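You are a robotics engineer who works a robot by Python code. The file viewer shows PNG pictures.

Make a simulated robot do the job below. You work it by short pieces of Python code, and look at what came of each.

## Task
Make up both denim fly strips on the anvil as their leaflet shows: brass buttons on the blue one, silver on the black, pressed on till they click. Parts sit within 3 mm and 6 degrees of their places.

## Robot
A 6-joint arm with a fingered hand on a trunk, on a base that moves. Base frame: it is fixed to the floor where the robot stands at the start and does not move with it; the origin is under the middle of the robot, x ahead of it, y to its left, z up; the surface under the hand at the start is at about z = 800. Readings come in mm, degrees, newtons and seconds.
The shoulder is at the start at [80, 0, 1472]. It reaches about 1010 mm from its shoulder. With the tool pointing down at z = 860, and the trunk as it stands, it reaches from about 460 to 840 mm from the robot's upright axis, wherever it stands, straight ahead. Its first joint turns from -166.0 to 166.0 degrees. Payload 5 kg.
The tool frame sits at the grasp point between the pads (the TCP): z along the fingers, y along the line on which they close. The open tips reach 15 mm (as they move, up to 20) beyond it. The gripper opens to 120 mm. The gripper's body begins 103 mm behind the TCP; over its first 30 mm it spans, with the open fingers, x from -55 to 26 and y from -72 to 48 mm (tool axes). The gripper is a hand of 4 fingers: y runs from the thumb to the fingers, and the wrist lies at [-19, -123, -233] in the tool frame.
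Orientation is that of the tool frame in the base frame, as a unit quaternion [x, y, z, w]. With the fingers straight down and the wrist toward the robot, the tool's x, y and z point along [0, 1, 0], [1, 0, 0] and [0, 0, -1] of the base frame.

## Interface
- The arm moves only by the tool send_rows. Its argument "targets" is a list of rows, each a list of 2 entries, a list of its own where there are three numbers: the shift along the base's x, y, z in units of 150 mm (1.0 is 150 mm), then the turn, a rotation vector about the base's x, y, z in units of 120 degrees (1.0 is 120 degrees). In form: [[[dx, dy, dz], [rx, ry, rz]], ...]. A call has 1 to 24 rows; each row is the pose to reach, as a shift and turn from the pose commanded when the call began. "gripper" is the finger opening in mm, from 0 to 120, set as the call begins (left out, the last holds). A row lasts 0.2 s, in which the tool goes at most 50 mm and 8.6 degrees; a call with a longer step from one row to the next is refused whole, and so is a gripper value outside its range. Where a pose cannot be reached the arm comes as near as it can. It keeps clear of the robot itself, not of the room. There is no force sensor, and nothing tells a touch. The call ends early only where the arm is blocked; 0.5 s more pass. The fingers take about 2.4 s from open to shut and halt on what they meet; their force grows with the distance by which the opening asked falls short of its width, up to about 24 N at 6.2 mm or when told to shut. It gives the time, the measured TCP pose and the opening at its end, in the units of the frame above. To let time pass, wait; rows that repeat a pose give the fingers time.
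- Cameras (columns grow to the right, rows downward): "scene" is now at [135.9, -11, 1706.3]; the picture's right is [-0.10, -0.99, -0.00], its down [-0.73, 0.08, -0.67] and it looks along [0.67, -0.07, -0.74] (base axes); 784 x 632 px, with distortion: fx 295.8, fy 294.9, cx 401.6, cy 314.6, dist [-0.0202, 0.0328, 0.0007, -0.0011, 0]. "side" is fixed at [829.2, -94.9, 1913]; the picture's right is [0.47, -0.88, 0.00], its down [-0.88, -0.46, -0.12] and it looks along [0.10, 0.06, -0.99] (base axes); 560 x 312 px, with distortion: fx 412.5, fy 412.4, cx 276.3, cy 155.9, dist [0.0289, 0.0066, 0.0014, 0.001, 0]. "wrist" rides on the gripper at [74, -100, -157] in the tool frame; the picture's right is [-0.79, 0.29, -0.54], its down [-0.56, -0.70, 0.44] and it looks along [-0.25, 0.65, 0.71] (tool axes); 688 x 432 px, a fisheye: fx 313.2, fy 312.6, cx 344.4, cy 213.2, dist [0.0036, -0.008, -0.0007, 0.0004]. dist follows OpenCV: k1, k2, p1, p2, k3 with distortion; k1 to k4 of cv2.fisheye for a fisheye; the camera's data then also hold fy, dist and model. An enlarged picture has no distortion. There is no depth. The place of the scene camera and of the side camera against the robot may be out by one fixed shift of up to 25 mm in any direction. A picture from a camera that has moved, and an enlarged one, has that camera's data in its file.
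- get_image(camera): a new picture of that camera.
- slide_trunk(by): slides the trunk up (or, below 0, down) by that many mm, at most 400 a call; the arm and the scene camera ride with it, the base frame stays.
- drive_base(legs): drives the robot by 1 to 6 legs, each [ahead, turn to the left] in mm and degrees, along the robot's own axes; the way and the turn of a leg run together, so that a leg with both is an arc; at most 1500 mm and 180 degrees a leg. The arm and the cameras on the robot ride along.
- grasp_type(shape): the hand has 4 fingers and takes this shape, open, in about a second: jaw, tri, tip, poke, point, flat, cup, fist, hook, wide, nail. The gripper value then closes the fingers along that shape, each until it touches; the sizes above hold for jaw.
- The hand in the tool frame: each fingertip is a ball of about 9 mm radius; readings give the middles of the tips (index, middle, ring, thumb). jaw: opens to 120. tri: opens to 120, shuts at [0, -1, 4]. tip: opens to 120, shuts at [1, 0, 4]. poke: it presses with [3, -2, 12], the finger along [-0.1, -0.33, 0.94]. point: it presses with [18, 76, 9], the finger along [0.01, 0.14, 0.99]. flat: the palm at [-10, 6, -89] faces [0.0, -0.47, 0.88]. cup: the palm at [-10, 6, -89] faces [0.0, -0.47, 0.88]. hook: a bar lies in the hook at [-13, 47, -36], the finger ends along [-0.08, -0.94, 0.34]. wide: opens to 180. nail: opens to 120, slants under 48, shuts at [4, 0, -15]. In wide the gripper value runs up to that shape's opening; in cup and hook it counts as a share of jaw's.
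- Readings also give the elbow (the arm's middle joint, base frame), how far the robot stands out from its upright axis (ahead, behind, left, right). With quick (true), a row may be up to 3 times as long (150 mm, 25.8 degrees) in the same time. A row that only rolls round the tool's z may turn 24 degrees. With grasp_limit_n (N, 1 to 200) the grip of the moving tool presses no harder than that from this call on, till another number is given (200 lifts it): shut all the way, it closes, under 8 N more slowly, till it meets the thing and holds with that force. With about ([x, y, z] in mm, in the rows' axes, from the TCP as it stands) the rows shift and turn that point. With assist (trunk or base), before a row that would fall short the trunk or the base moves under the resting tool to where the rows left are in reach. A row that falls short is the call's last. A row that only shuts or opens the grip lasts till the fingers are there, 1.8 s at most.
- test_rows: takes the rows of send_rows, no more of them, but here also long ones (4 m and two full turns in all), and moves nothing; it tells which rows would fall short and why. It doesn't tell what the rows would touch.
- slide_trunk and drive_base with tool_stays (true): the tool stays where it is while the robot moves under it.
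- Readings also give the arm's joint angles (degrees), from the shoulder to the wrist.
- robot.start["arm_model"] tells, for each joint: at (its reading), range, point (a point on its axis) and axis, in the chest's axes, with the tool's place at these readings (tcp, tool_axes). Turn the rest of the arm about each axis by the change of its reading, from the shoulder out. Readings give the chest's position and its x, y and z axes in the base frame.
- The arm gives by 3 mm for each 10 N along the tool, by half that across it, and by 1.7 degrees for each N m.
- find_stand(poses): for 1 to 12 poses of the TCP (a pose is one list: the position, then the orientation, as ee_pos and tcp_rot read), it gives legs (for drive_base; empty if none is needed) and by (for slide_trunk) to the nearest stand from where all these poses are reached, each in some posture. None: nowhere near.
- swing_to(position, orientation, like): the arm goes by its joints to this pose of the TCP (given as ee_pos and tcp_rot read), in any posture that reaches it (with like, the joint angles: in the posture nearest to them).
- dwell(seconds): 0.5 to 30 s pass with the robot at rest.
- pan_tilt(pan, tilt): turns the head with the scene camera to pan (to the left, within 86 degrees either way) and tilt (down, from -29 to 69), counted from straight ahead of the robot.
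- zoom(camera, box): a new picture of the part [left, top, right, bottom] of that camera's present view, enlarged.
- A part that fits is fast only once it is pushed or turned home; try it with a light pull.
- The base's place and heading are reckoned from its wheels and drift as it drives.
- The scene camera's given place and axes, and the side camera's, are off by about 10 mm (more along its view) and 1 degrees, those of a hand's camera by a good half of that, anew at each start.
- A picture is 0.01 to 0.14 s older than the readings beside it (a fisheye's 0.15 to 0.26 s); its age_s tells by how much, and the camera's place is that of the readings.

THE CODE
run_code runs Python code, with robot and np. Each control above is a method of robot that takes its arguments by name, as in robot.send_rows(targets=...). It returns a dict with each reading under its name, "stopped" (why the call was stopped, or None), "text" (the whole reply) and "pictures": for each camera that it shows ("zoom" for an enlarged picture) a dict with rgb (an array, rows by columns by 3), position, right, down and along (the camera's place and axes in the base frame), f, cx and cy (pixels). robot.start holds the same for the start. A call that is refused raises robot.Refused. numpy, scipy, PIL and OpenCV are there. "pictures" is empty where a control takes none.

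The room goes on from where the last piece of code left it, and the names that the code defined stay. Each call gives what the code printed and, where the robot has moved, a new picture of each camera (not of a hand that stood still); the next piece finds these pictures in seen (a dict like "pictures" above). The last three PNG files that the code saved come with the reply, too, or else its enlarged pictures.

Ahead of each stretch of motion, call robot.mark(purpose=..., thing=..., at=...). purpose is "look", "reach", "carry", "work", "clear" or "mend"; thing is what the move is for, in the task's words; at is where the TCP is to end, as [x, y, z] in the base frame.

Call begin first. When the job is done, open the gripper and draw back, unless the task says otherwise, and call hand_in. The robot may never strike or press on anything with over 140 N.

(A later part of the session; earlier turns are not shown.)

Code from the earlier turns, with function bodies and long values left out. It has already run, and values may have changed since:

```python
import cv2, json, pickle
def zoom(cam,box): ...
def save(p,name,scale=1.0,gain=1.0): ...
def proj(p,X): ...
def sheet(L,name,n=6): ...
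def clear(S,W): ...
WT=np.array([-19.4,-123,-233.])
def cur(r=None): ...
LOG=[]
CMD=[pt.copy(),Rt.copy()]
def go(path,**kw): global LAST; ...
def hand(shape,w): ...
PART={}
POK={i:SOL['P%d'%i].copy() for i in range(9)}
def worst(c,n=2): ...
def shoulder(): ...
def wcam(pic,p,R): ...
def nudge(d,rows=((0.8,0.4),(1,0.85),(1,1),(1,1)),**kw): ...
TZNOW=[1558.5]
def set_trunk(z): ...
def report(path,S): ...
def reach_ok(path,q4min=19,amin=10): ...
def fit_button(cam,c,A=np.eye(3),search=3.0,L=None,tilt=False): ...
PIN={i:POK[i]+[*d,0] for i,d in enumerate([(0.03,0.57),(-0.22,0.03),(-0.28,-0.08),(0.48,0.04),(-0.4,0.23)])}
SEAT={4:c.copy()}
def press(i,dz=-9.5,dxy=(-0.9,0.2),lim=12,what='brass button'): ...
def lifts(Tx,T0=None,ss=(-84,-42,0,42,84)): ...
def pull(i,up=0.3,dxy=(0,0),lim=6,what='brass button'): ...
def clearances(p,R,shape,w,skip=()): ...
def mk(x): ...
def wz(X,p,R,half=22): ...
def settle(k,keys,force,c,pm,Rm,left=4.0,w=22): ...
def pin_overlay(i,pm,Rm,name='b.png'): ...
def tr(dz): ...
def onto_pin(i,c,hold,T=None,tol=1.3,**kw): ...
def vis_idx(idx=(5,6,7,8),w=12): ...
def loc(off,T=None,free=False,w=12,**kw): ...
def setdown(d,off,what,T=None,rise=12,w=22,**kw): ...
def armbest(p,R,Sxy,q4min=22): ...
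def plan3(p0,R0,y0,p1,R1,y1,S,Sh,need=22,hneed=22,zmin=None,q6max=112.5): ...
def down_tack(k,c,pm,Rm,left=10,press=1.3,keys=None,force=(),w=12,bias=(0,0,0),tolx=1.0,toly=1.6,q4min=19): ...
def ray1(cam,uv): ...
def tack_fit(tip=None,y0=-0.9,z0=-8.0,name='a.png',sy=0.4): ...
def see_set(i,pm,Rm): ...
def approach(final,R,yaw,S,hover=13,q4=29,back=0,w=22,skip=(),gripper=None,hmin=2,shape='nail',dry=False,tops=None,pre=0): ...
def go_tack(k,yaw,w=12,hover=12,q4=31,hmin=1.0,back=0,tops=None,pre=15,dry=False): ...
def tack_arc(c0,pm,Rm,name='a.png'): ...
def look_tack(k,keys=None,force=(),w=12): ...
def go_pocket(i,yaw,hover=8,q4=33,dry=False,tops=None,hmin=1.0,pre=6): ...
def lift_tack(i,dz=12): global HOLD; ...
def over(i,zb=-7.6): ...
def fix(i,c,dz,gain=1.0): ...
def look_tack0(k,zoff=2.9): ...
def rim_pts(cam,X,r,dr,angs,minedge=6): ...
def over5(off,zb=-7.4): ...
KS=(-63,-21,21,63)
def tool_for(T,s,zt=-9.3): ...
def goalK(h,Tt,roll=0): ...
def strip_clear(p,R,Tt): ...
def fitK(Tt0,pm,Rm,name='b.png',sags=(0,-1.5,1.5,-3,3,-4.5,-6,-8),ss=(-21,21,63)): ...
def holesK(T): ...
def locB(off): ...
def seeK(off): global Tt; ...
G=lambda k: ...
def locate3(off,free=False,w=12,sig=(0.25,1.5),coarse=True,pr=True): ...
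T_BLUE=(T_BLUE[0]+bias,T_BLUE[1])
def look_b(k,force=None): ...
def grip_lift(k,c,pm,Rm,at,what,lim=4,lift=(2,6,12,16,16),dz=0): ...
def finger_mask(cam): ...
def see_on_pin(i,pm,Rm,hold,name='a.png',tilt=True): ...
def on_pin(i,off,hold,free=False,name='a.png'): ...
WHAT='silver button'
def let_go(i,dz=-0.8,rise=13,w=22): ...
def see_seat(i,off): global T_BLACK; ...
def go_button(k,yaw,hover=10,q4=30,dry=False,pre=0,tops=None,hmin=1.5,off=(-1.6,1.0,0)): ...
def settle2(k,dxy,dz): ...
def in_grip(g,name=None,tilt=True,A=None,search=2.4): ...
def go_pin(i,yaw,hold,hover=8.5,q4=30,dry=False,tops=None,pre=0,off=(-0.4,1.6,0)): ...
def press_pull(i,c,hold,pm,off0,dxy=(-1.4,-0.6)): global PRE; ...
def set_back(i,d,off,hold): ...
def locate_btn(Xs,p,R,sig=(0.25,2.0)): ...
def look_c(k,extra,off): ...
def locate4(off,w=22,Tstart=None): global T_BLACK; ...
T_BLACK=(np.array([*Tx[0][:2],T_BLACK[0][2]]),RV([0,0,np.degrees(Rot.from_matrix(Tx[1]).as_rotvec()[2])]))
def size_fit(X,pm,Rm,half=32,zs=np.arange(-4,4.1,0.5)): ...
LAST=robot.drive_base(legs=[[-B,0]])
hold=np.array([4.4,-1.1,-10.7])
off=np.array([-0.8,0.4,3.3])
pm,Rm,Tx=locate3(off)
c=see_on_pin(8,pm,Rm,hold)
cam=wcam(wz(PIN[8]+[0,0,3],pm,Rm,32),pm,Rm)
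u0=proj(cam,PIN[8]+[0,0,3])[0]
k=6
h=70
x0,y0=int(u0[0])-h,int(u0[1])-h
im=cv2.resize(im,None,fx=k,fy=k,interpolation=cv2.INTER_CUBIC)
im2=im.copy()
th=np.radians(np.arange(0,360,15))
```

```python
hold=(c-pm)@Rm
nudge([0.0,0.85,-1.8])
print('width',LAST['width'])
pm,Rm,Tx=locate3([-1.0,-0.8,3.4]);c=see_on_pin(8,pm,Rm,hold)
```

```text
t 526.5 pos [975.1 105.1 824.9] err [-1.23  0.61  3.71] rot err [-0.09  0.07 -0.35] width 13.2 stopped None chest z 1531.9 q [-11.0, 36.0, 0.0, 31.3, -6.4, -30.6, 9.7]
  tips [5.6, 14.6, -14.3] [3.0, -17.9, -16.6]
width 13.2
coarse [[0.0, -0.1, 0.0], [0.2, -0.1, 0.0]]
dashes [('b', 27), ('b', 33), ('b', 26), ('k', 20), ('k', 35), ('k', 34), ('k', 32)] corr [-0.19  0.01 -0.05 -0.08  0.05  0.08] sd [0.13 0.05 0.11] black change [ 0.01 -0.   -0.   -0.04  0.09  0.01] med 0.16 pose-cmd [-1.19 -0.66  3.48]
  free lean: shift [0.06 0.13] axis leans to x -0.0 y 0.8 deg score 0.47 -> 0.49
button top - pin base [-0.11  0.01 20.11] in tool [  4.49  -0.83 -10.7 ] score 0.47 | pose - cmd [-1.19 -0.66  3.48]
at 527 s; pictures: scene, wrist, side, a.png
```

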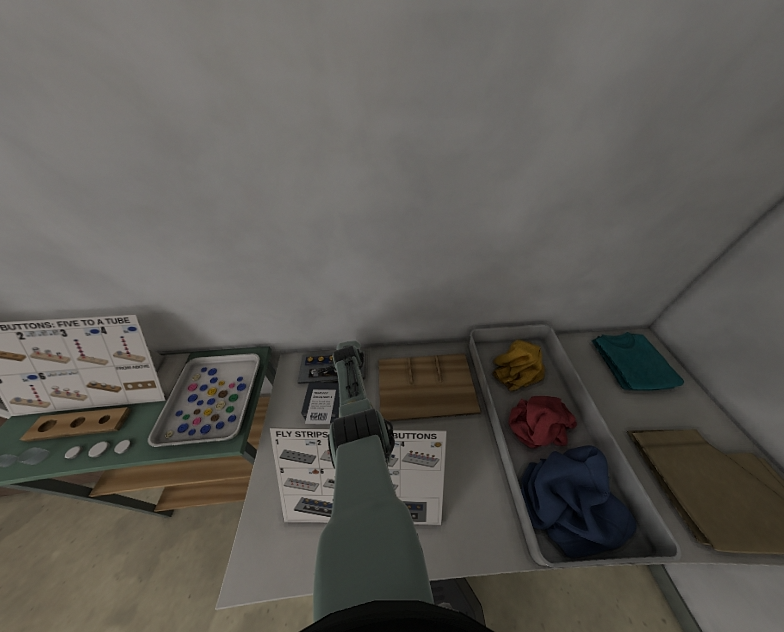

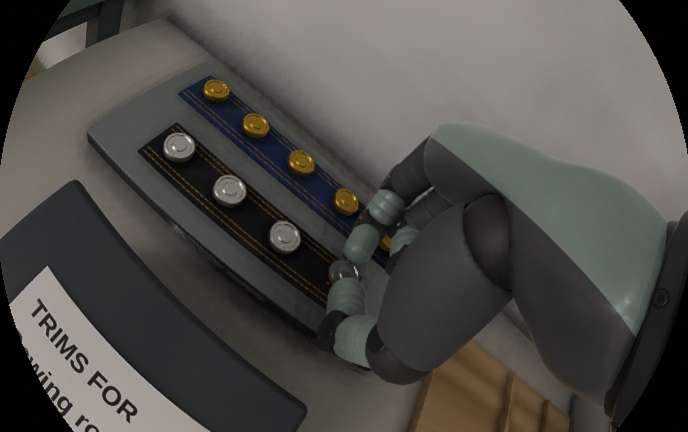

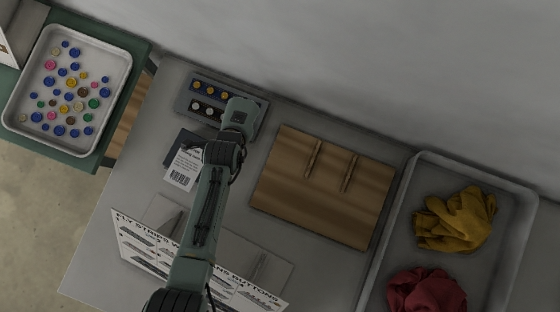

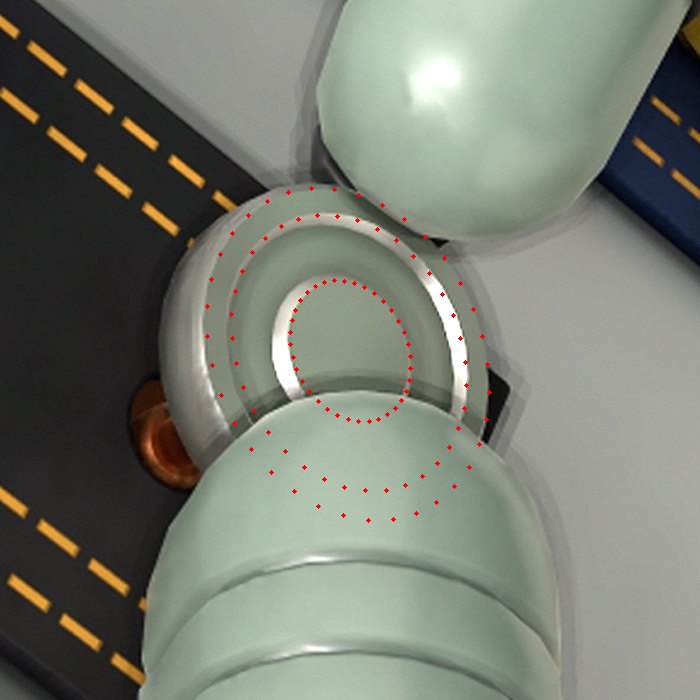

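```python
print('arm after',np.round(clear(np.array([*shoulder()[:2],TZNOW[0]-7.2]),CMD[0]-[0,0,7.2]+CMD[1]@WT)[:2]))
tr(-7.2)
print('width',LAST['width'])
pm,Rm,Tx=locate3([-1.1,-0.7,3.4]);c=see_on_pin(8,pm,Rm,hold)
```

```text
arm after [17. 27.]
trunk -7.2 pos [975.6, 104.7, 818.7] err [-0.73  0.21  4.71] chest z 1524.0 q [-11.0, 35.7, 0.0, 31.9, -6.3, -31.0, 9.6] None
width 13.2
coarse [[-0.2, 0.6, 0.0], [0.3, 0.9, 0.0]]
dashes [('b', 26), ('b', 33), ('b', 26), ('k', 20), ('k', 34), ('k', 34), ('k', 32)] corr [-0.26  0.05 -0.12  0.3   0.22 -0.37] sd [0.12 0.04 0.1 ] black change [ 0.   -0.   -0.   -0.02  0.1  -0.  ] med 0.12 pose-cmd [-0.85 -1.2   3.03]
  free lean: shift [0.1  0.02] axis leans to x 1.1 y 2.6 deg score 0.47 -> 0.49
button top - pin base [ 0.33 -0.33 12.46] in tool [  4.66  -0.7  -10.7 ] score 0.47 | pose - cmd [-0.85 -1.2   3.03]
at 527 s; pictures: scene, wrist, side, a.png
```

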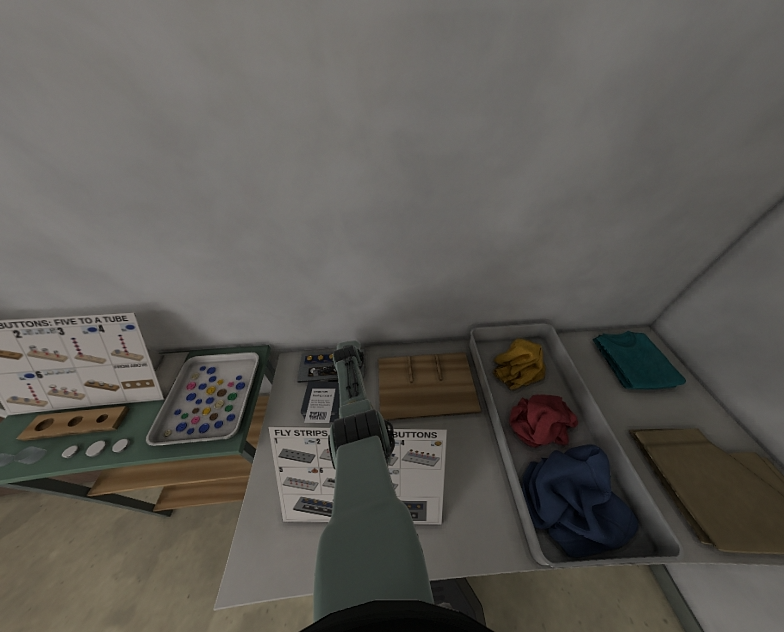

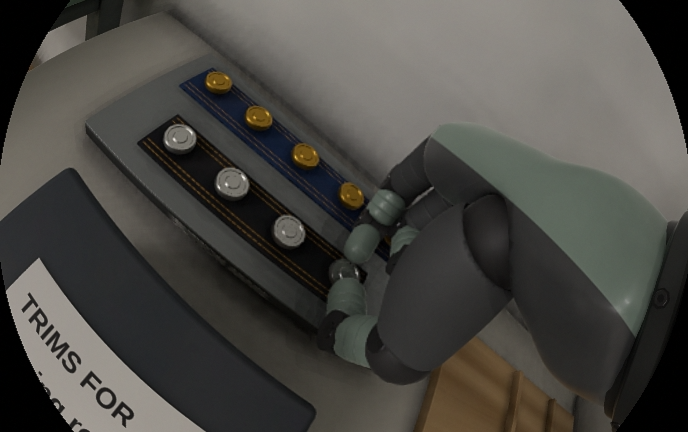

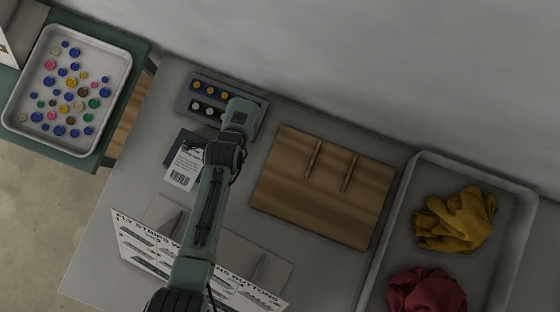

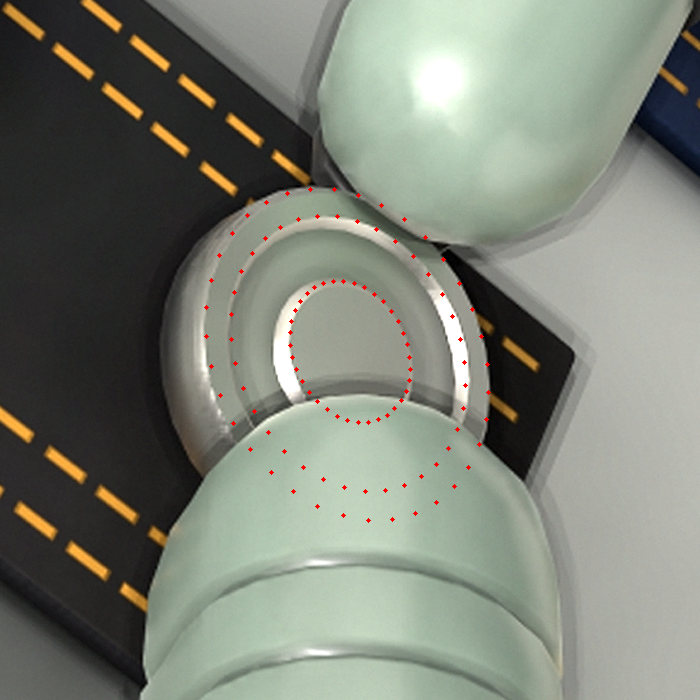

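```python
i=8;off0=np.array([-1.05,-0.9,3.3]);hold=(c-pm)@Rm
e=(c-PIN[i]-(pm-CMD[0]-off0));h=e[2];e=e[:2];PRE=(CMD[0].copy(),off0,c.copy());print(e,h)
dz=2.3-h;dxy=np.array([-1.5,-0.1])-0.7*e
W=CMD[0]+[*dxy,dz]+CMD[1]@WT;a=clear(np.array([*shoulder()[:2],TZNOW[0]-3.5]),W)[:2];print(np.round(a,1));assert a[0]>10 and a[1]>17
robot.mark(purpose='work',thing='press the silver button till it clicks',at=(CMD[0]+[0,0,2]).tolist())
tr(-3.5)
press(i,dz=dz+3.5,dxy=dxy,what=WHAT)
pm,Rm,Tx=locate3(off0+[1.9,0.3,8.5]);c=see_on_pin(i,pm,Rm,hold,name='b.png');f=((pm-CMD[0])[2]-off0[2])/0.3;print('press about %.0f N'%f)
if f<17 or (c-PIN[i])[2]>11.5: print('WEAK')
else:
    pull(i,up=13.7-h,dxy=-0.8*e+0.7*(POK[i]-PIN[i])[:2],what=WHAT)
    pm,Rm,Tx=locate3(off0,free=True);c=see_on_pin(i,pm,Rm,hold);print('lifts',lifts(Tx,T_BLACK,KS))
    print('holes - pockets',[np.round((Tx[0]+Tx[1]@[0,KS[8-j],0]-POK[j])[:2],2).tolist() for j in (5,6,7,8)])
```

```text
[ 0.13 -0.02] 12.725572423951736
[15.1 23.9]
trunk -3.5 pos [975.3, 105.8, 815.9] err [-1.03  1.31  5.41] chest z 1520.4 q [-11.0, 35.7, 0.0, 32.2, -6.2, -31.2, 9.5] None
reach: arm 14 q4 23..27 True
t 529.2 pos [975.  104.7 815.3] err [ 0.26  0.3  11.73] rot err [ 0.2  -0.3  -0.19] width 13.5 stopped None chest z 1521.5 q [-11.0, 36.3, 0.0, 30.4, -6.4, -29.8, 9.8]
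  tips [5.6, 14.6, -14.3] [2.1, -19.4, -17.4]
coarse [[0.3, -0.2, 0.0], [0.2, 0.1, 0.0]]
dashes [('b', 26), ('b', 33), ('b', 26), ('k', 21), ('k', 34), ('k', 34), ('k', 32)] corr [-0.2   0.01 -0.19  0.61  0.1  -0.83] sd [0.12 0.04 0.09] black change [ 0.   -0.    0.01 -0.02  0.04  0.  ] med 0.16 pose-cmd [ 1.24 -0.45 10.97]
  free lean: shift [0.03 0.04] axis leans to x -0.5 y 1.0 deg score 0.52 -> 0.54
button top - pin base [ 0.88 -0.44  9.99] in tool [  3.93  -0.74 -10.7 ] score 0.52 | pose - cmd [ 1.24 -0.45 10.97]
press about 26 N
t 530.6 pos [975.6 104.9 818.4] err [-0.28  0.6   3.43] rot err [-0.09  0.07 -0.19] width 12.1 stopped None chest z 1520.1 q [-11.0, 34.6, 0.0, 34.8, -6.0, -32.8, 9.2]
  tips [4.9, 13.3, -15.1] [2.9, -18.1, -16.7]
coarse [[1.0, 0.7, 0.0], [0.5, 1.1, 0.0]]
dashes [('b', 26), ('b', 33), ('b', 26), ('k', 21), ('k', 34), ('k', 34), ('k', 32)] corr [-0.24  0.02 -0.26  0.85  0.47 -0.56] sd [0.18 0.05 0.23] black change [-0.72 -0.04 -0.5  -0.5   0.22  1.07] med 0.14 pose-cmd [-0.96 -1.3   2.74]
  free lean: shift [-0.01  0.08] axis leans to x 1.6 y 1.5 deg score 0.50 -> 0.51
button top - pin base [-0.65 -0.33 13.14] in tool [  5.04  -1.04 -10.7 ] score 0.50 | pose - cmd [-0.96 -1.3   2.74]
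lifts [1.86, 1.33, 0.8, 0.28]
holes - pockets [[0.69, 0.65], [0.45, 0.58], [0.2, 0.55], [-0.05, 0.51]]
at 531 s; pictures: scene, wrist, side, b.png, a.png
```

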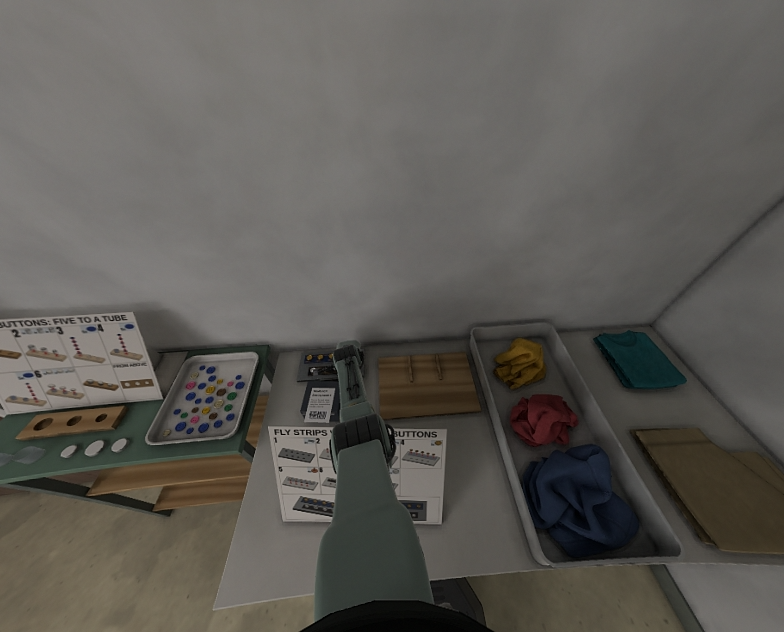

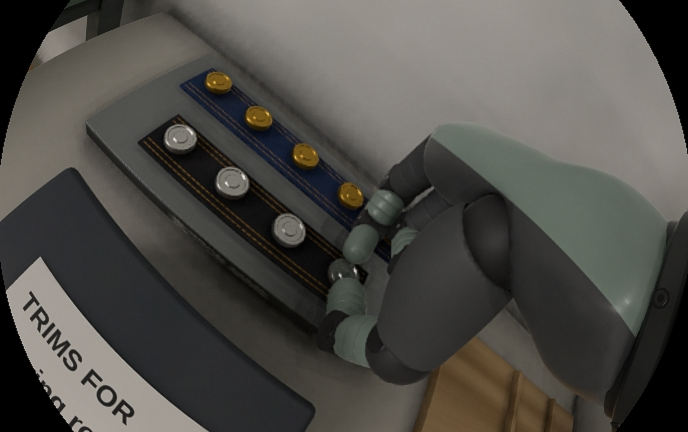

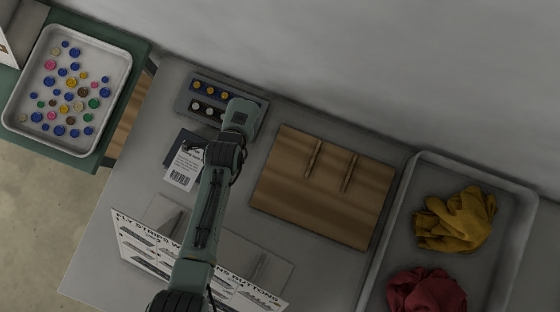

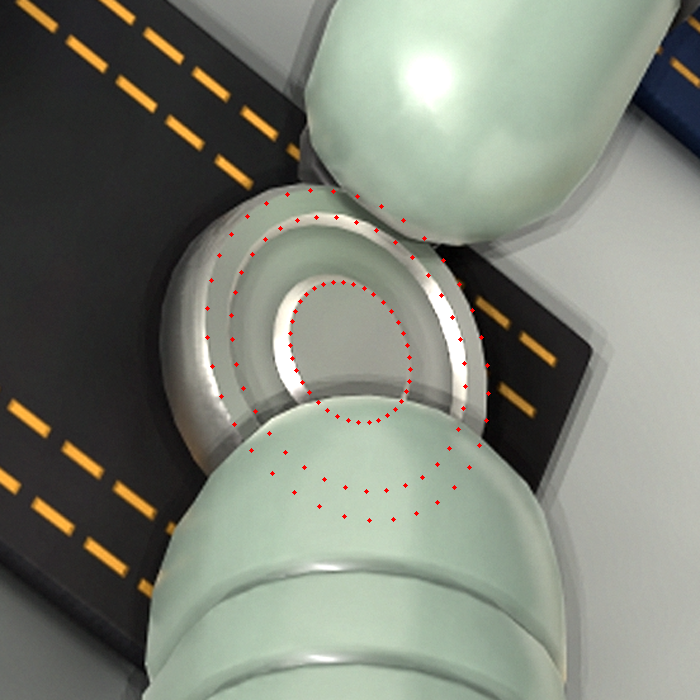

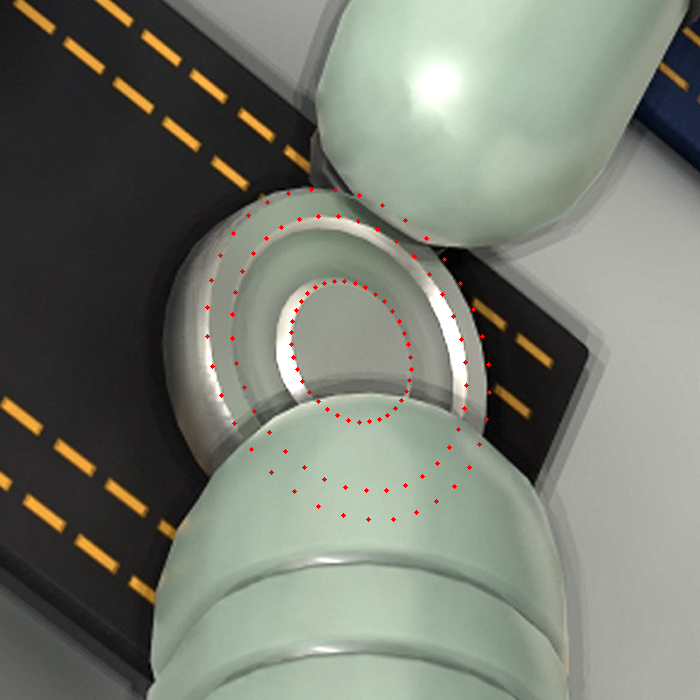

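```python
robot.mark(purpose='work',thing='set the black strip back down after the light pull',at=(CMD[0]+[0.15,-0.3,0.7]).tolist())
ok=set_back(8,(0.15,-0.3,-2.6),off0,hold)
if ok:
    pm,Rm=see_seat(8,off0)
    print('holes - pockets',[np.round((T_BLACK[0]+T_BLACK[1]@[0,KS[8-j],0]-POK[j])[:2],2).tolist() for j in (5,6,7,8)])
```

```text
t 531.4 pos [975.6 104.7 816.4] err [-0.43  0.7   4.03] rot err [-0.09  0.07 -0.19] width 12.1 stopped None chest z 1520.2 q [-11.0, 35.1, 0.0, 33.5, -6.1, -32.0, 9.4]
  tips [4.9, 13.3, -15.1] [2.9, -18.1, -16.7]
coarse [[-0.6, 0.3, 0.0], [-0.5, 0.1, 0.0]]
dashes [('b', 26), ('b', 33), ('b', 26), ('k', 21), ('k', 34), ('k', 34), ('k', 32)] corr [-0.18 -0.   -0.23 -0.66  0.1   0.54] sd [0.18 0.05 0.23] black change [-0.13 -0.   -0.5  -0.55  0.32  0.23] med 0.13 pose-cmd [-1.16 -0.97  3.84]
  free lean: shift [0.01 0.  ] axis leans to x 0.1 y -1.3 deg score 0.52 -> 0.52
button top - pin base [-0.8  -0.38 11.65] in tool [  4.99  -1.14 -10.7 ] score 0.52 | pose - cmd [-1.16 -0.97  3.84]
lifts [0.37, 0.28, 0.18, 0.09]
t 533.8 pos [976.  105.4 830.6] err [-0.03  1.4   4.23] rot err [-0.18  0.14 -0.19] width 22.7 stopped None chest z 1520.2 q [-11.0, 33.2, 0.0, 39.5, -5.5, -36.1, 8.6]
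  tips [4.1, 20.7, -14.1] [2.7, -20.7, -17.5]
dashes [('b', 27), ('b', 33), ('b', 27), ('k', 25), ('k', 34), ('k', 36), ('k', 32)] corr [-0.11 -0.09 -0.19  0.53  0.06 -0.1 ] sd [0.13 0.05 0.11] black change [ 0.01 -0.01 -0.46 -0.51  0.27  0.02] med 0.14 pose-cmd [-0.52 -0.84  3.2 ]
dashes [('b', 27), ('b', 33), ('b', 26), ('k', 25), ('k', 34), ('k', 36), ('k', 32)] corr [-0.11 -0.06 -0.19 -0.06 -0.02  0.09] sd [0.19 0.06 0.24] black change [-0.02 -0.01 -0.47 -0.54  0.29  0.08] med 0.14 pose-cmd [-0.58 -0.86  3.3 ]
lifts [0.09, 0.08, 0.07, 0.06]
  free lean: shift [0.01 0.09] axis leans to x -0.2 y -1.4 deg score 0.54 -> 0.55
button - expected [-0.95 -0.19  0.  ] in tool [ 5.29 -1.86  3.1 ] score 0.54
seat - pocket [-0.45  0.11 11.2 ]
holes - pockets [[0.63, 0.7], [0.42, 0.64], [0.2, 0.61], [-0.01, 0.57]]
at 534 s; pictures: scene, wrist, side, a.png
```

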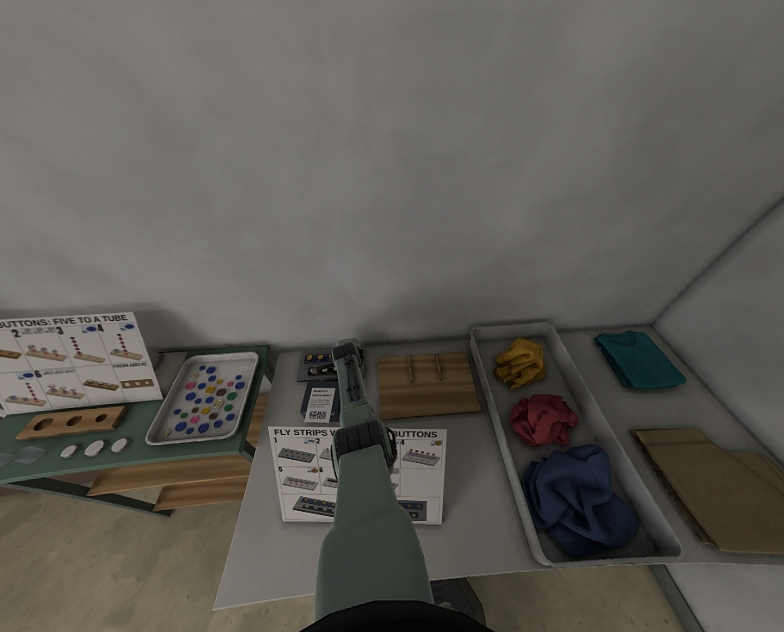

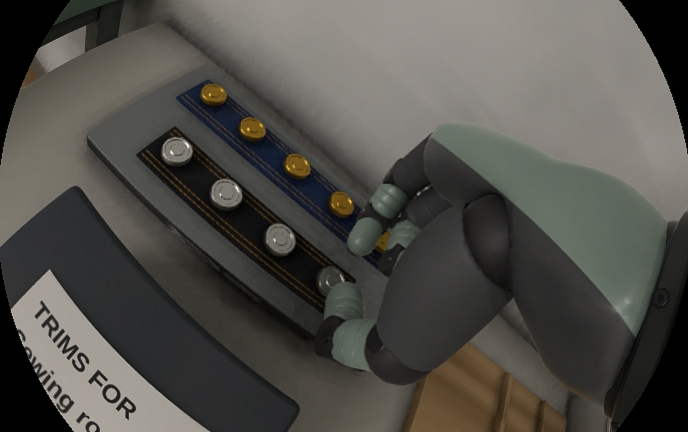

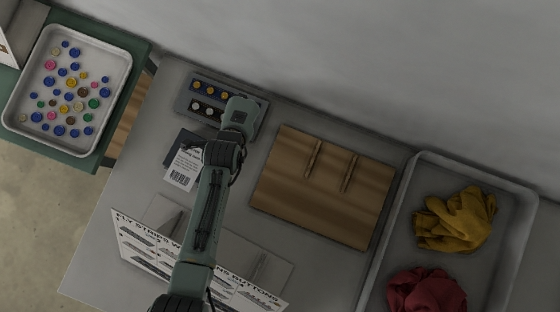

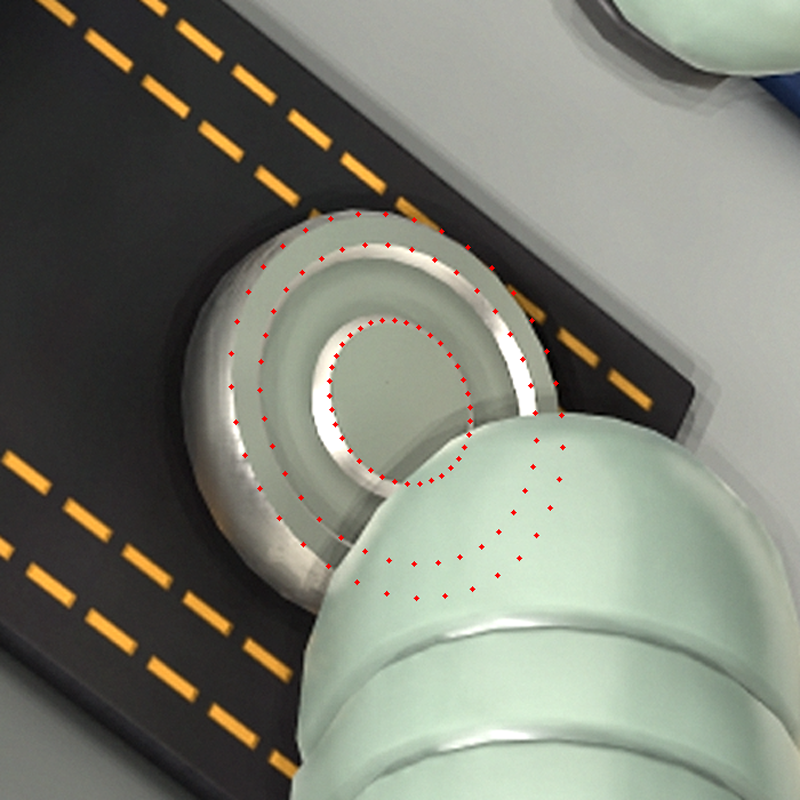

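```python
Ls=[]
for j in (0,1,2,3,5,6,7,8):
    X=POK[j]+[0,0,11.2];cam=wcam(wz(X,pm,Rm,26),pm,Rm);L=[];print(j,end='');c_,s_=fit_button(cam,X,search=3,L=L,tilt=True);print('   - pocket',(c_-X)[:2],'score %.2f'%s_);Ls.append(cv2.resize(L[0],(340,340)))
sheet(Ls,'a.png',4)
print('blue holes - pockets',[np.round((T_BLUE[0]+T_BLUE[1]@[0,s,0]-POK[j]),2).tolist() for j,s in enumerate((84,42,0,-42,-84))])
q=zoom('wrist',[110,55,400,320]);save(q['rgb'],'b.png',1.3)
```

```text
0  free lean: shift [0.01 0.01] axis leans to x -0.2 y -0.1 deg score 0.88 -> 0.87
   - pocket [ 1.35 -0.57] score 0.88
1  free lean: shift [-0.01 -0.03] axis leans to x -0.0 y 0.0 deg score 0.88 -> 0.88
   - pocket [-0.18  0.25] score 0.88
2  free lean: shift [ 0.02 -0.03] axis leans to x 0.5 y -1.6 deg score 0.87 -> 0.87
   - pocket [0.91 0.03] score 0.87
3  free lean: shift [0.01 0.  ] axis leans to x -0.1 y -0.2 deg score 0.88 -> 0.88
   - pocket [0.74 0.01] score 0.88
5  free lean: shift [0.01 0.01] axis leans to x -0.4 y 0.1 deg score 0.92 -> 0.92
   - pocket [ 0.08 -0.04] score 0.92
6  free lean: shift [-0.01  0.  ] axis leans to x -0.1 y 0.5 deg score 0.94 -> 0.94
   - pocket [0.49 0.17] score 0.94
7  free lean: shift [0.02 0.02] axis leans to x -0.2 y 0.2 deg score 0.93 -> 0.94
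   - pocket [ 0.28 -0.19] score 0.93
8  free lean: shift [-0.    0.06] axis leans to x 0.3 y -0.5 deg score 0.56 -> 0.56
   - pocket [-0.45  0.05] score 0.56
blue holes - pockets [[20.82, -166.56, 1.96], [10.68, -83.21, 1.9], [0.54, 0.17, 1.83], [-9.64, 83.54, 1.76], [-19.83, 166.94, 1.69]]
at 534 s; pictures: a.png, b.png
```

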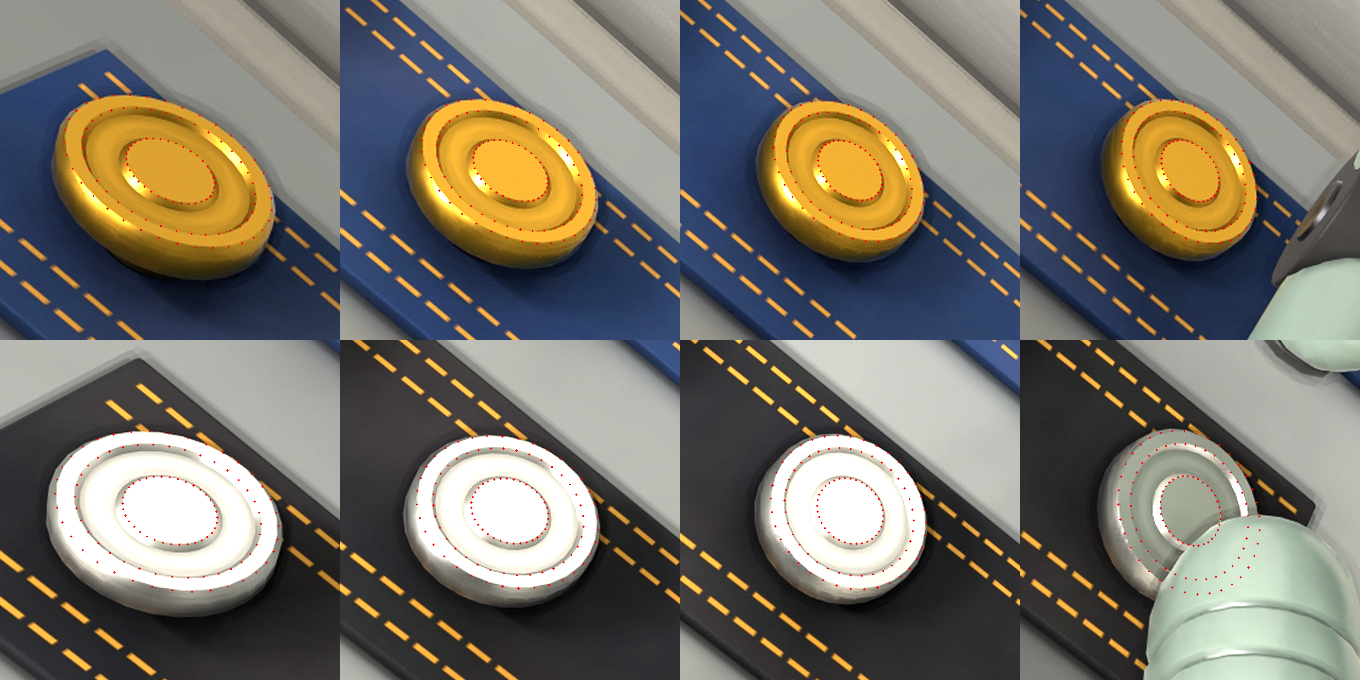

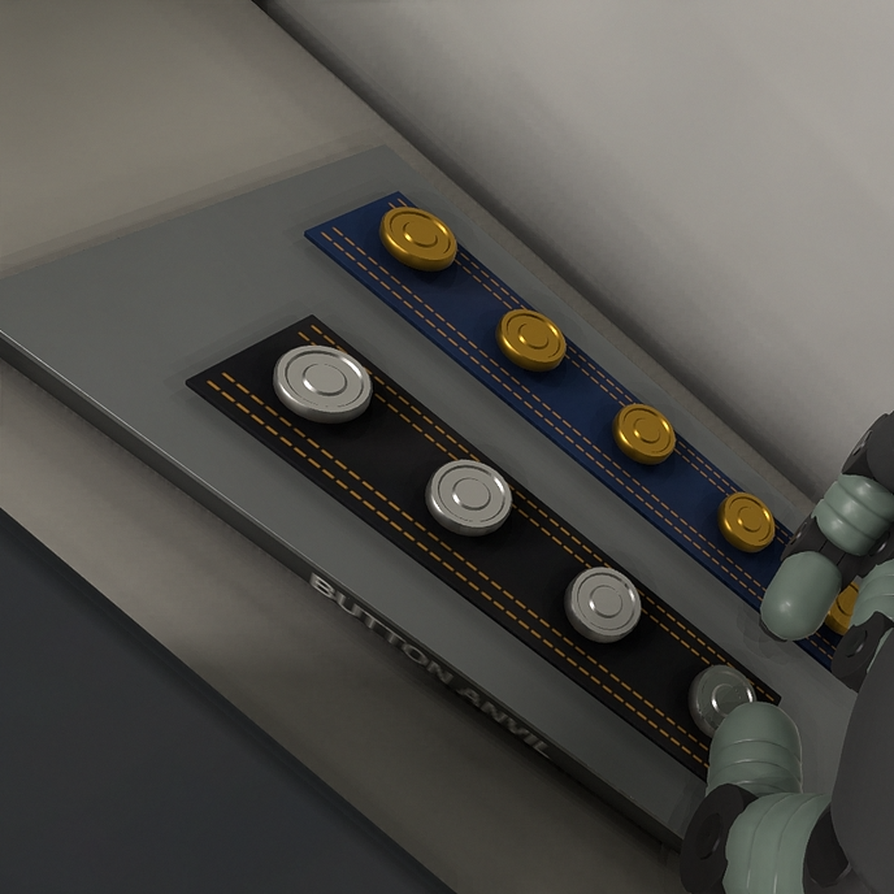

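```python
Sh=np.array([*shoulder()[:2],1558.5]);up=1558.5-TZNOW[0]
for dv in ([0,0,100],[-20,0,130],[-20,-60,130],[0,-120,130],[0,60,130],[-30,100,130],[-30,-150,180]):
    P=[CMD[0]+[0,0,up]+np.array(dv)*s for s in np.linspace(0,1,9)]
    c_,q4_,_=clear(np.broadcast_to(Sh,(9,3)),np.array([p+CMD[1]@WT for p in P]))
    print(dv,np.round(c_),np.round(q4_[[0,-1]]),worst(clearances(P[-1],CMD[1],'nail',60),3),worst(clearances(P[2],CMD[1],'nail',60),2))
```

```text
[0, 0, 100] [41. 41. 43. 46. 49. 53. 57. 61. 65.] [37. 64.] wall 37 box 105 P3 144 box 36 wall 37
[-20, 0, 130] [41. 40. 41. 45. 49. 54. 59. 65. 71.] [37. 75.] wall 56 box 128 P8 173 box 40 wall 42
[-20, -60, 130] [41. 38. 39. 41. 45. 50. 55. 61. 66.] [37. 79.] wall 64 box 142 P4 178 wall 43 box 46
[0, -120, 130] [41. 38. 39. 42. 46. 51. 56. 61. 66.] [37. 76.] wall 51 box 179 P4 193 wall 40 box 55
[0, 60, 130] [41. 44. 48. 53. 59. 65. 72. 78. 85.] [37. 63.] wall 29 box 134 P2 173 wall 35 box 41
[-30, 100, 130] [41. 42. 45. 49. 55. 61. 68. 75. 83.] [37. 66.] wall 54 box 126 P5 174 box 38 wall 41
[-30, -150, 180] [41. 36. 38. 43. 50. 58. 66. 74. 81.] [37. 90.] wall 84 leafH 196 box 231 wall 49 box 66
at 534 s; pictures: none, as the robot has not moved
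```

```python
dv=np.array([-30,-150,170.])
robot.mark(purpose='clear',thing='finished fly strips on the anvil',at=(CMD[0]+dv+[0,0,up]).tolist())
set_trunk(1558.5)
path=[(CMD[0]+dv*[a,a,b],CMD[1]) for a,b in ((0.02,0.1),(0.1,0.28),(0.26,0.48),(0.46,0.67),(0.67,0.83),(0.86,0.94),(0.97,0.99),(1,1),(1,1))]
assert reach_ok(path,amin=25);print(report(path,hand('nail',70)))
go(path,gripper=70)
q=zoom('side',[175,62,275,148]);save(q['rgb'],'a.png',1.6)
q=zoom('scene',[262,420,455,535]);save(q['rgb'],'b.png',1.6)
q=zoom('scene',[285,340,385,400]);save(q['rgb'],'c.png',1.2)
```

```text
trunk 36.4 pos [975.4, 105.2, 865.6] err [-0.63  1.2   2.83] chest z 1557.1 q [-11.0, 33.3, 0.0, 39.2, -5.5, -36.0, 8.6] None
reach: arm 41 q4 44..89 True
(9, 39.6, [34, 38, 46, 55, 65, 74, 80, 81, 81], 28)
t 537.0 pos [ 945.7  -43.6 1036. ] err [-0.33  2.4   3.23] rot err [-0.09  0.07 -0.19] width 70.6 stopped None chest z 1557.1 q [4.0, 20.2, 0.0, 90.1, 6.0, -73.8, -9.5]
  tips [0.5, 44.1, 3.4] [-0.8, -45.5, 1.9]
at 537 s; pictures: scene, wrist, side, a.png, b.png, c.png
```

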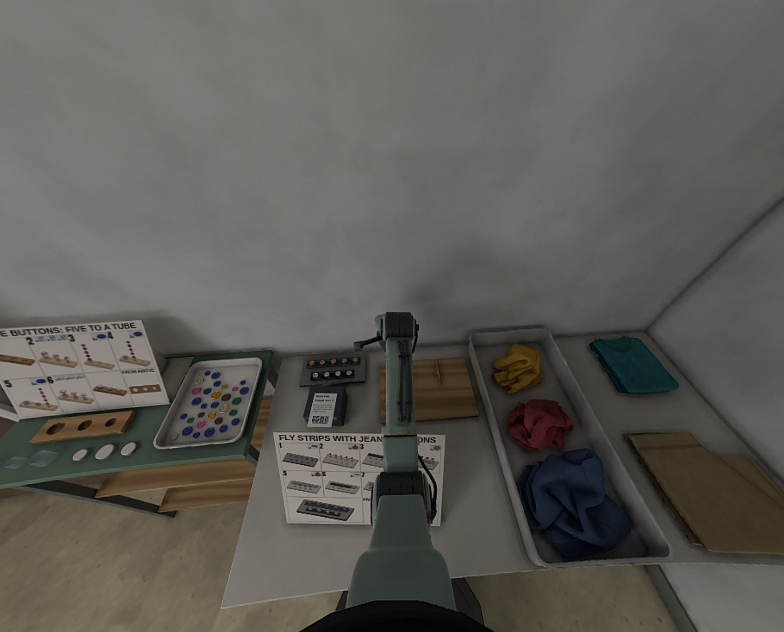

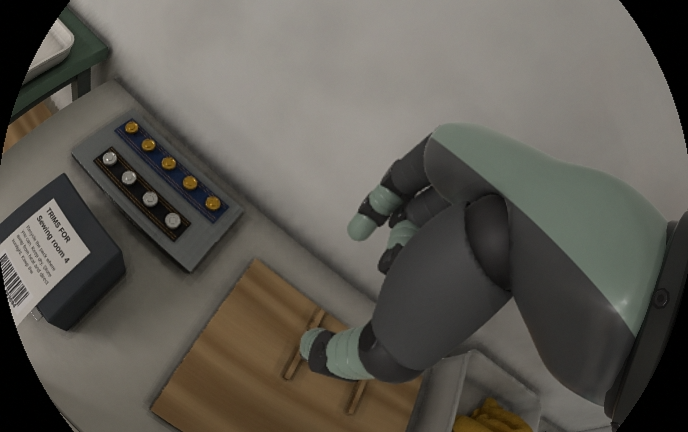

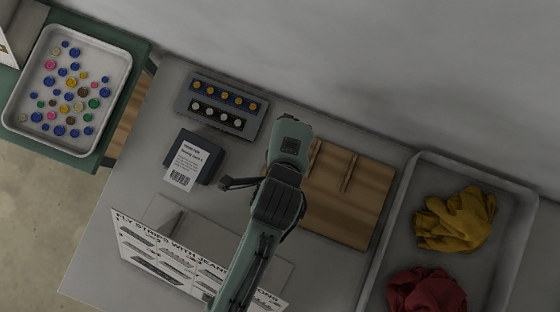

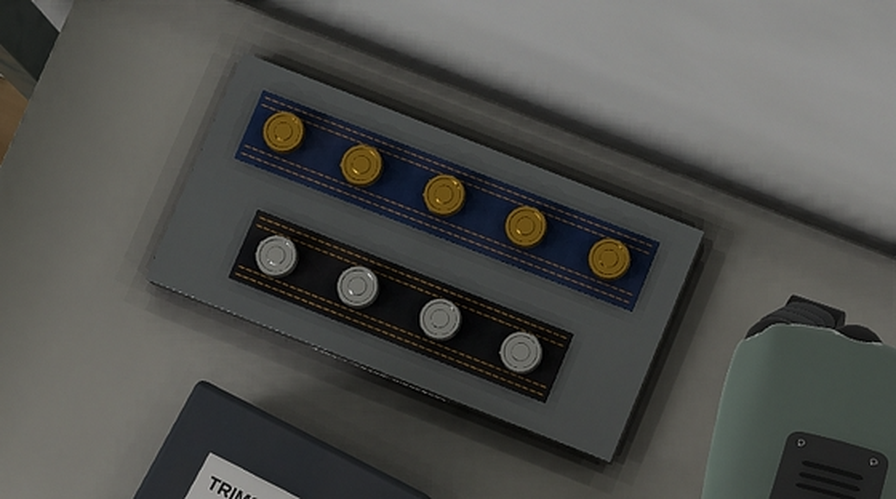

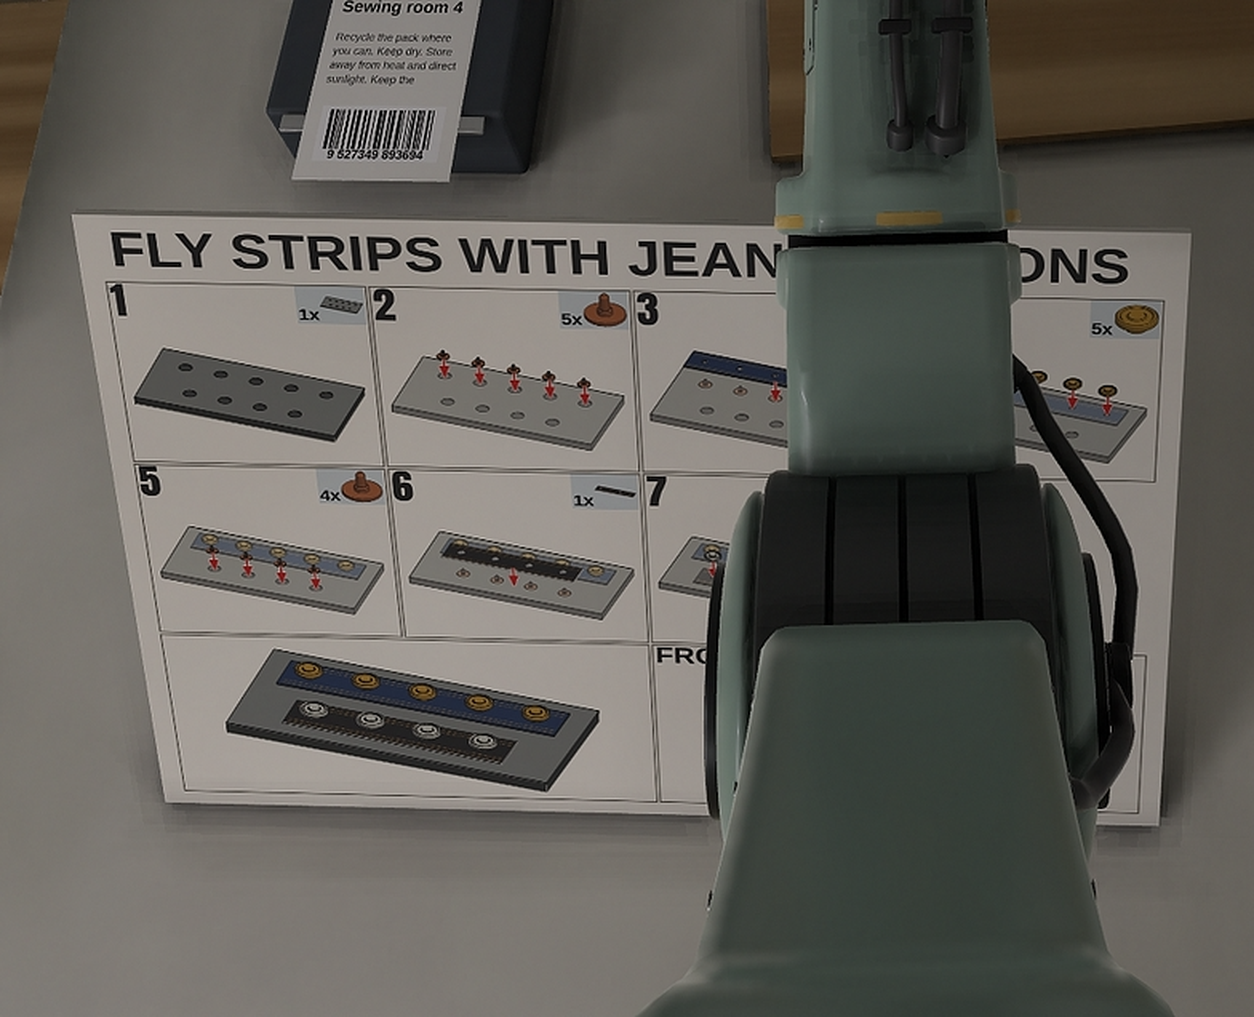

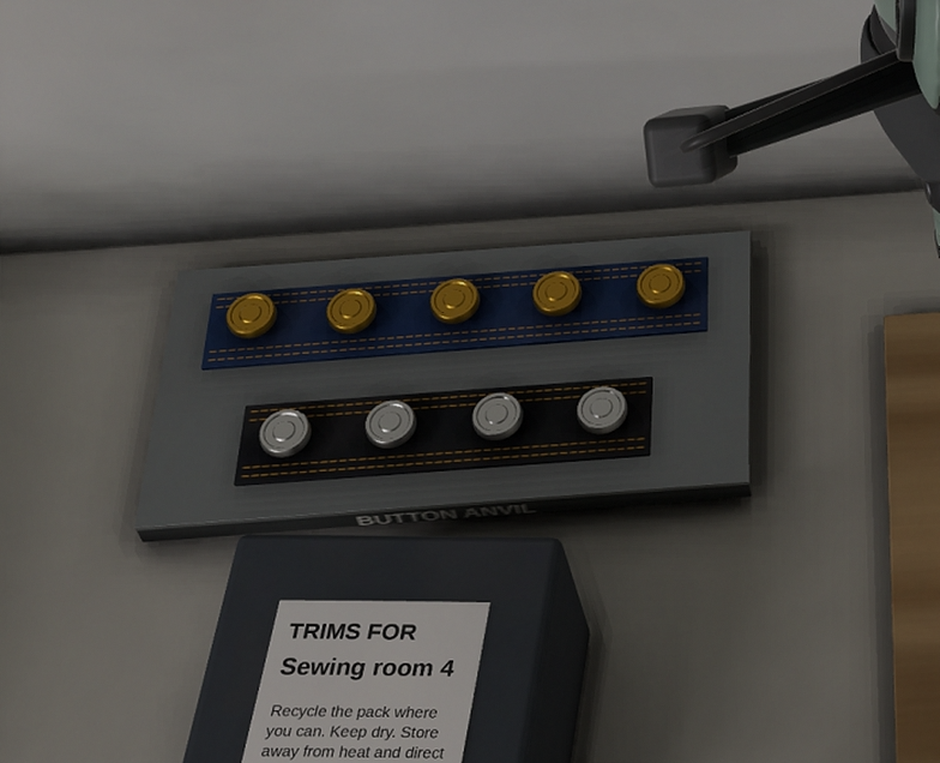

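```python
p_,R_=cur()
pm,Rm=locate_btn([SEAT[j] for j in range(9)],p_+[-1,-1.5,0],R_)
for j in range(9):
    X=POK[j]+[0,0,11.2];cam=wcam(wz(X,pm,Rm,22),pm,Rm);print(j,end='');c_,s_=fit_button(cam,X,search=3,tilt=True);print('   - pocket',(c_-X)[:2],'score %.2f'%s_)
s0=robot.start['pictures']['side']['rgb'];s1=robot.get_image(camera='side')['pictures']['side']['rgb']
save(np.vstack([s0,s1]),'a.png',1.9)
```

```text
marks [np.float64(0.84), np.float64(0.87), np.float64(0.87), np.float64(0.9), np.float64(0.91), np.float64(0.92), np.float64(0.92), np.float64(0.93), np.float64(0.97)] corr [ 0.11 -0.2  -0.05 -0.24 -1.35 -2.62] sd [0.94 0.66 1.35] res [ 0.22 -0.13  0.03  0.1   0.09  0.01 -0.17 -0.36 -0.79 -0.52 -0.48 -0.1   0.15  0.16  0.23  0.31 -0.04  0.36]
0  free lean: shift [ 0.04 -0.02] axis leans to x -0.9 y 0.3 deg score 0.82 -> 0.84
   - pocket [ 1.33 -0.68] score 0.82
1  free lean: shift [0.01 0.01] axis leans to x -0.3 y 0.3 deg score 0.88 -> 0.89
   - pocket [-0.14  0.28] score 0.88
2  free lean: shift [0.01 0.03] axis leans to x -0.8 y 1.2 deg score 0.88 -> 0.90
   - pocket [0.93 0.22] score 0.88
3  free lean: shift [ 0.   -0.02] axis leans to x -0.4 y 0.8 deg score 0.88 -> 0.90
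   - pocket [0.79 0.28] score 0.88
4  free lean: shift [ 0.01 -0.03] axis leans to x 0.1 y 0.1 deg score 0.91 -> 0.92
   - pocket [ 0.78 -0.2 ] score 0.91
5  free lean: shift [0.03 0.03] axis leans to x -1.1 y -0.4 deg score 0.92 -> 0.93
   - pocket [ 0.32 -0.18] score 0.92
6  free lean: shift [-0.01 -0.05] axis leans to x -0.5 y 0.8 deg score 0.93 -> 0.92
   - pocket [0.79 0.22] score 0.93
7  free lean: shift [ 0.02 -0.  ] axis leans to x -0.4 y 0.3 deg score 0.94 -> 0.94
   - pocket [ 0.62 -0.05] score 0.94
8  free lean: shift [-0.03  0.02] axis leans to x 0.1 y -0.5 deg score 0.98 -> 0.98
   - pocket [-0.18  0.39] score 0.98
at 537 s; pictures: a.png
```

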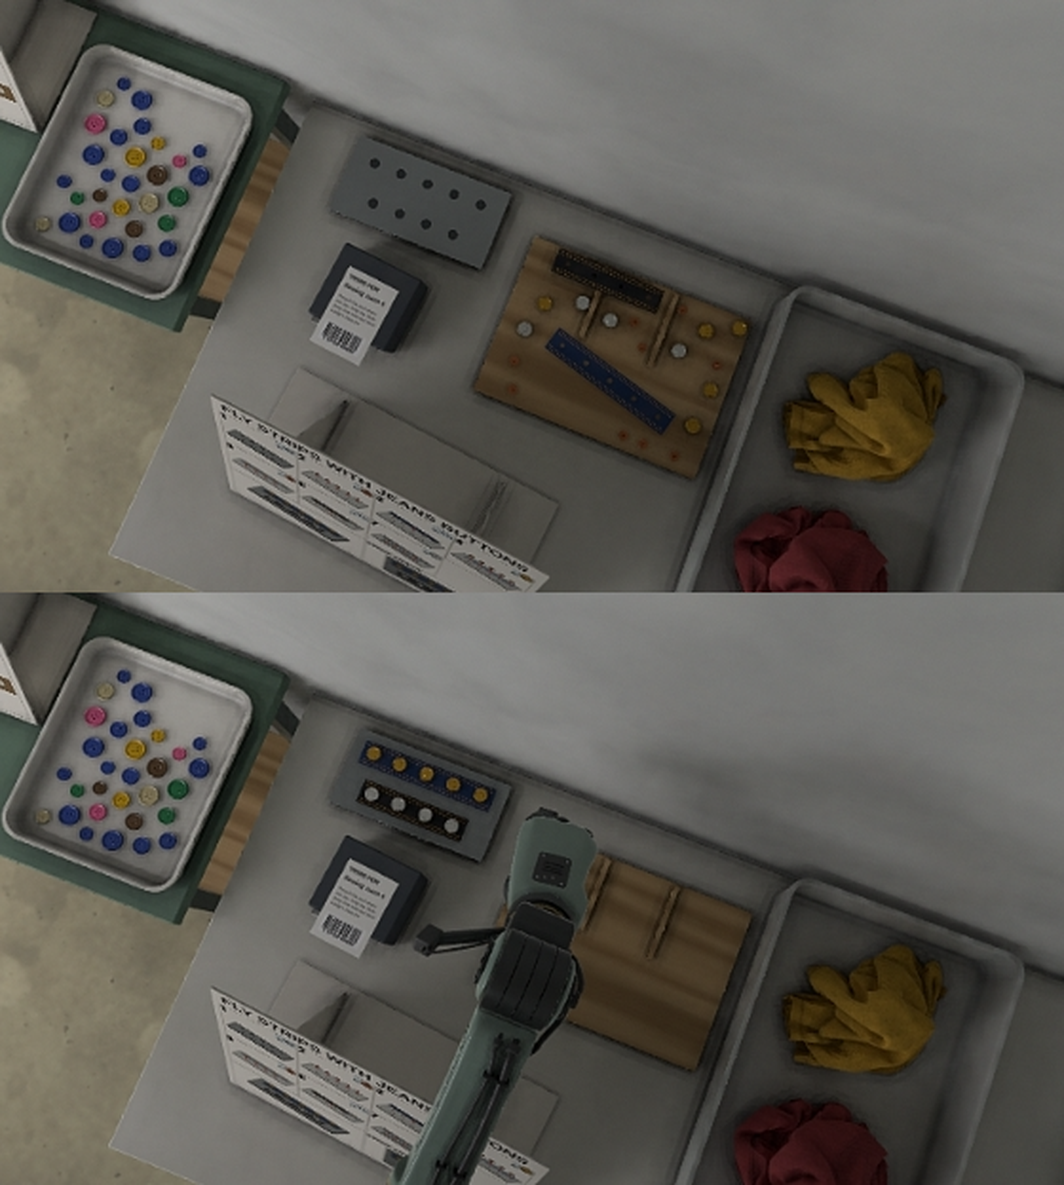

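Request:
hand_in()

```text
Handed in.
```

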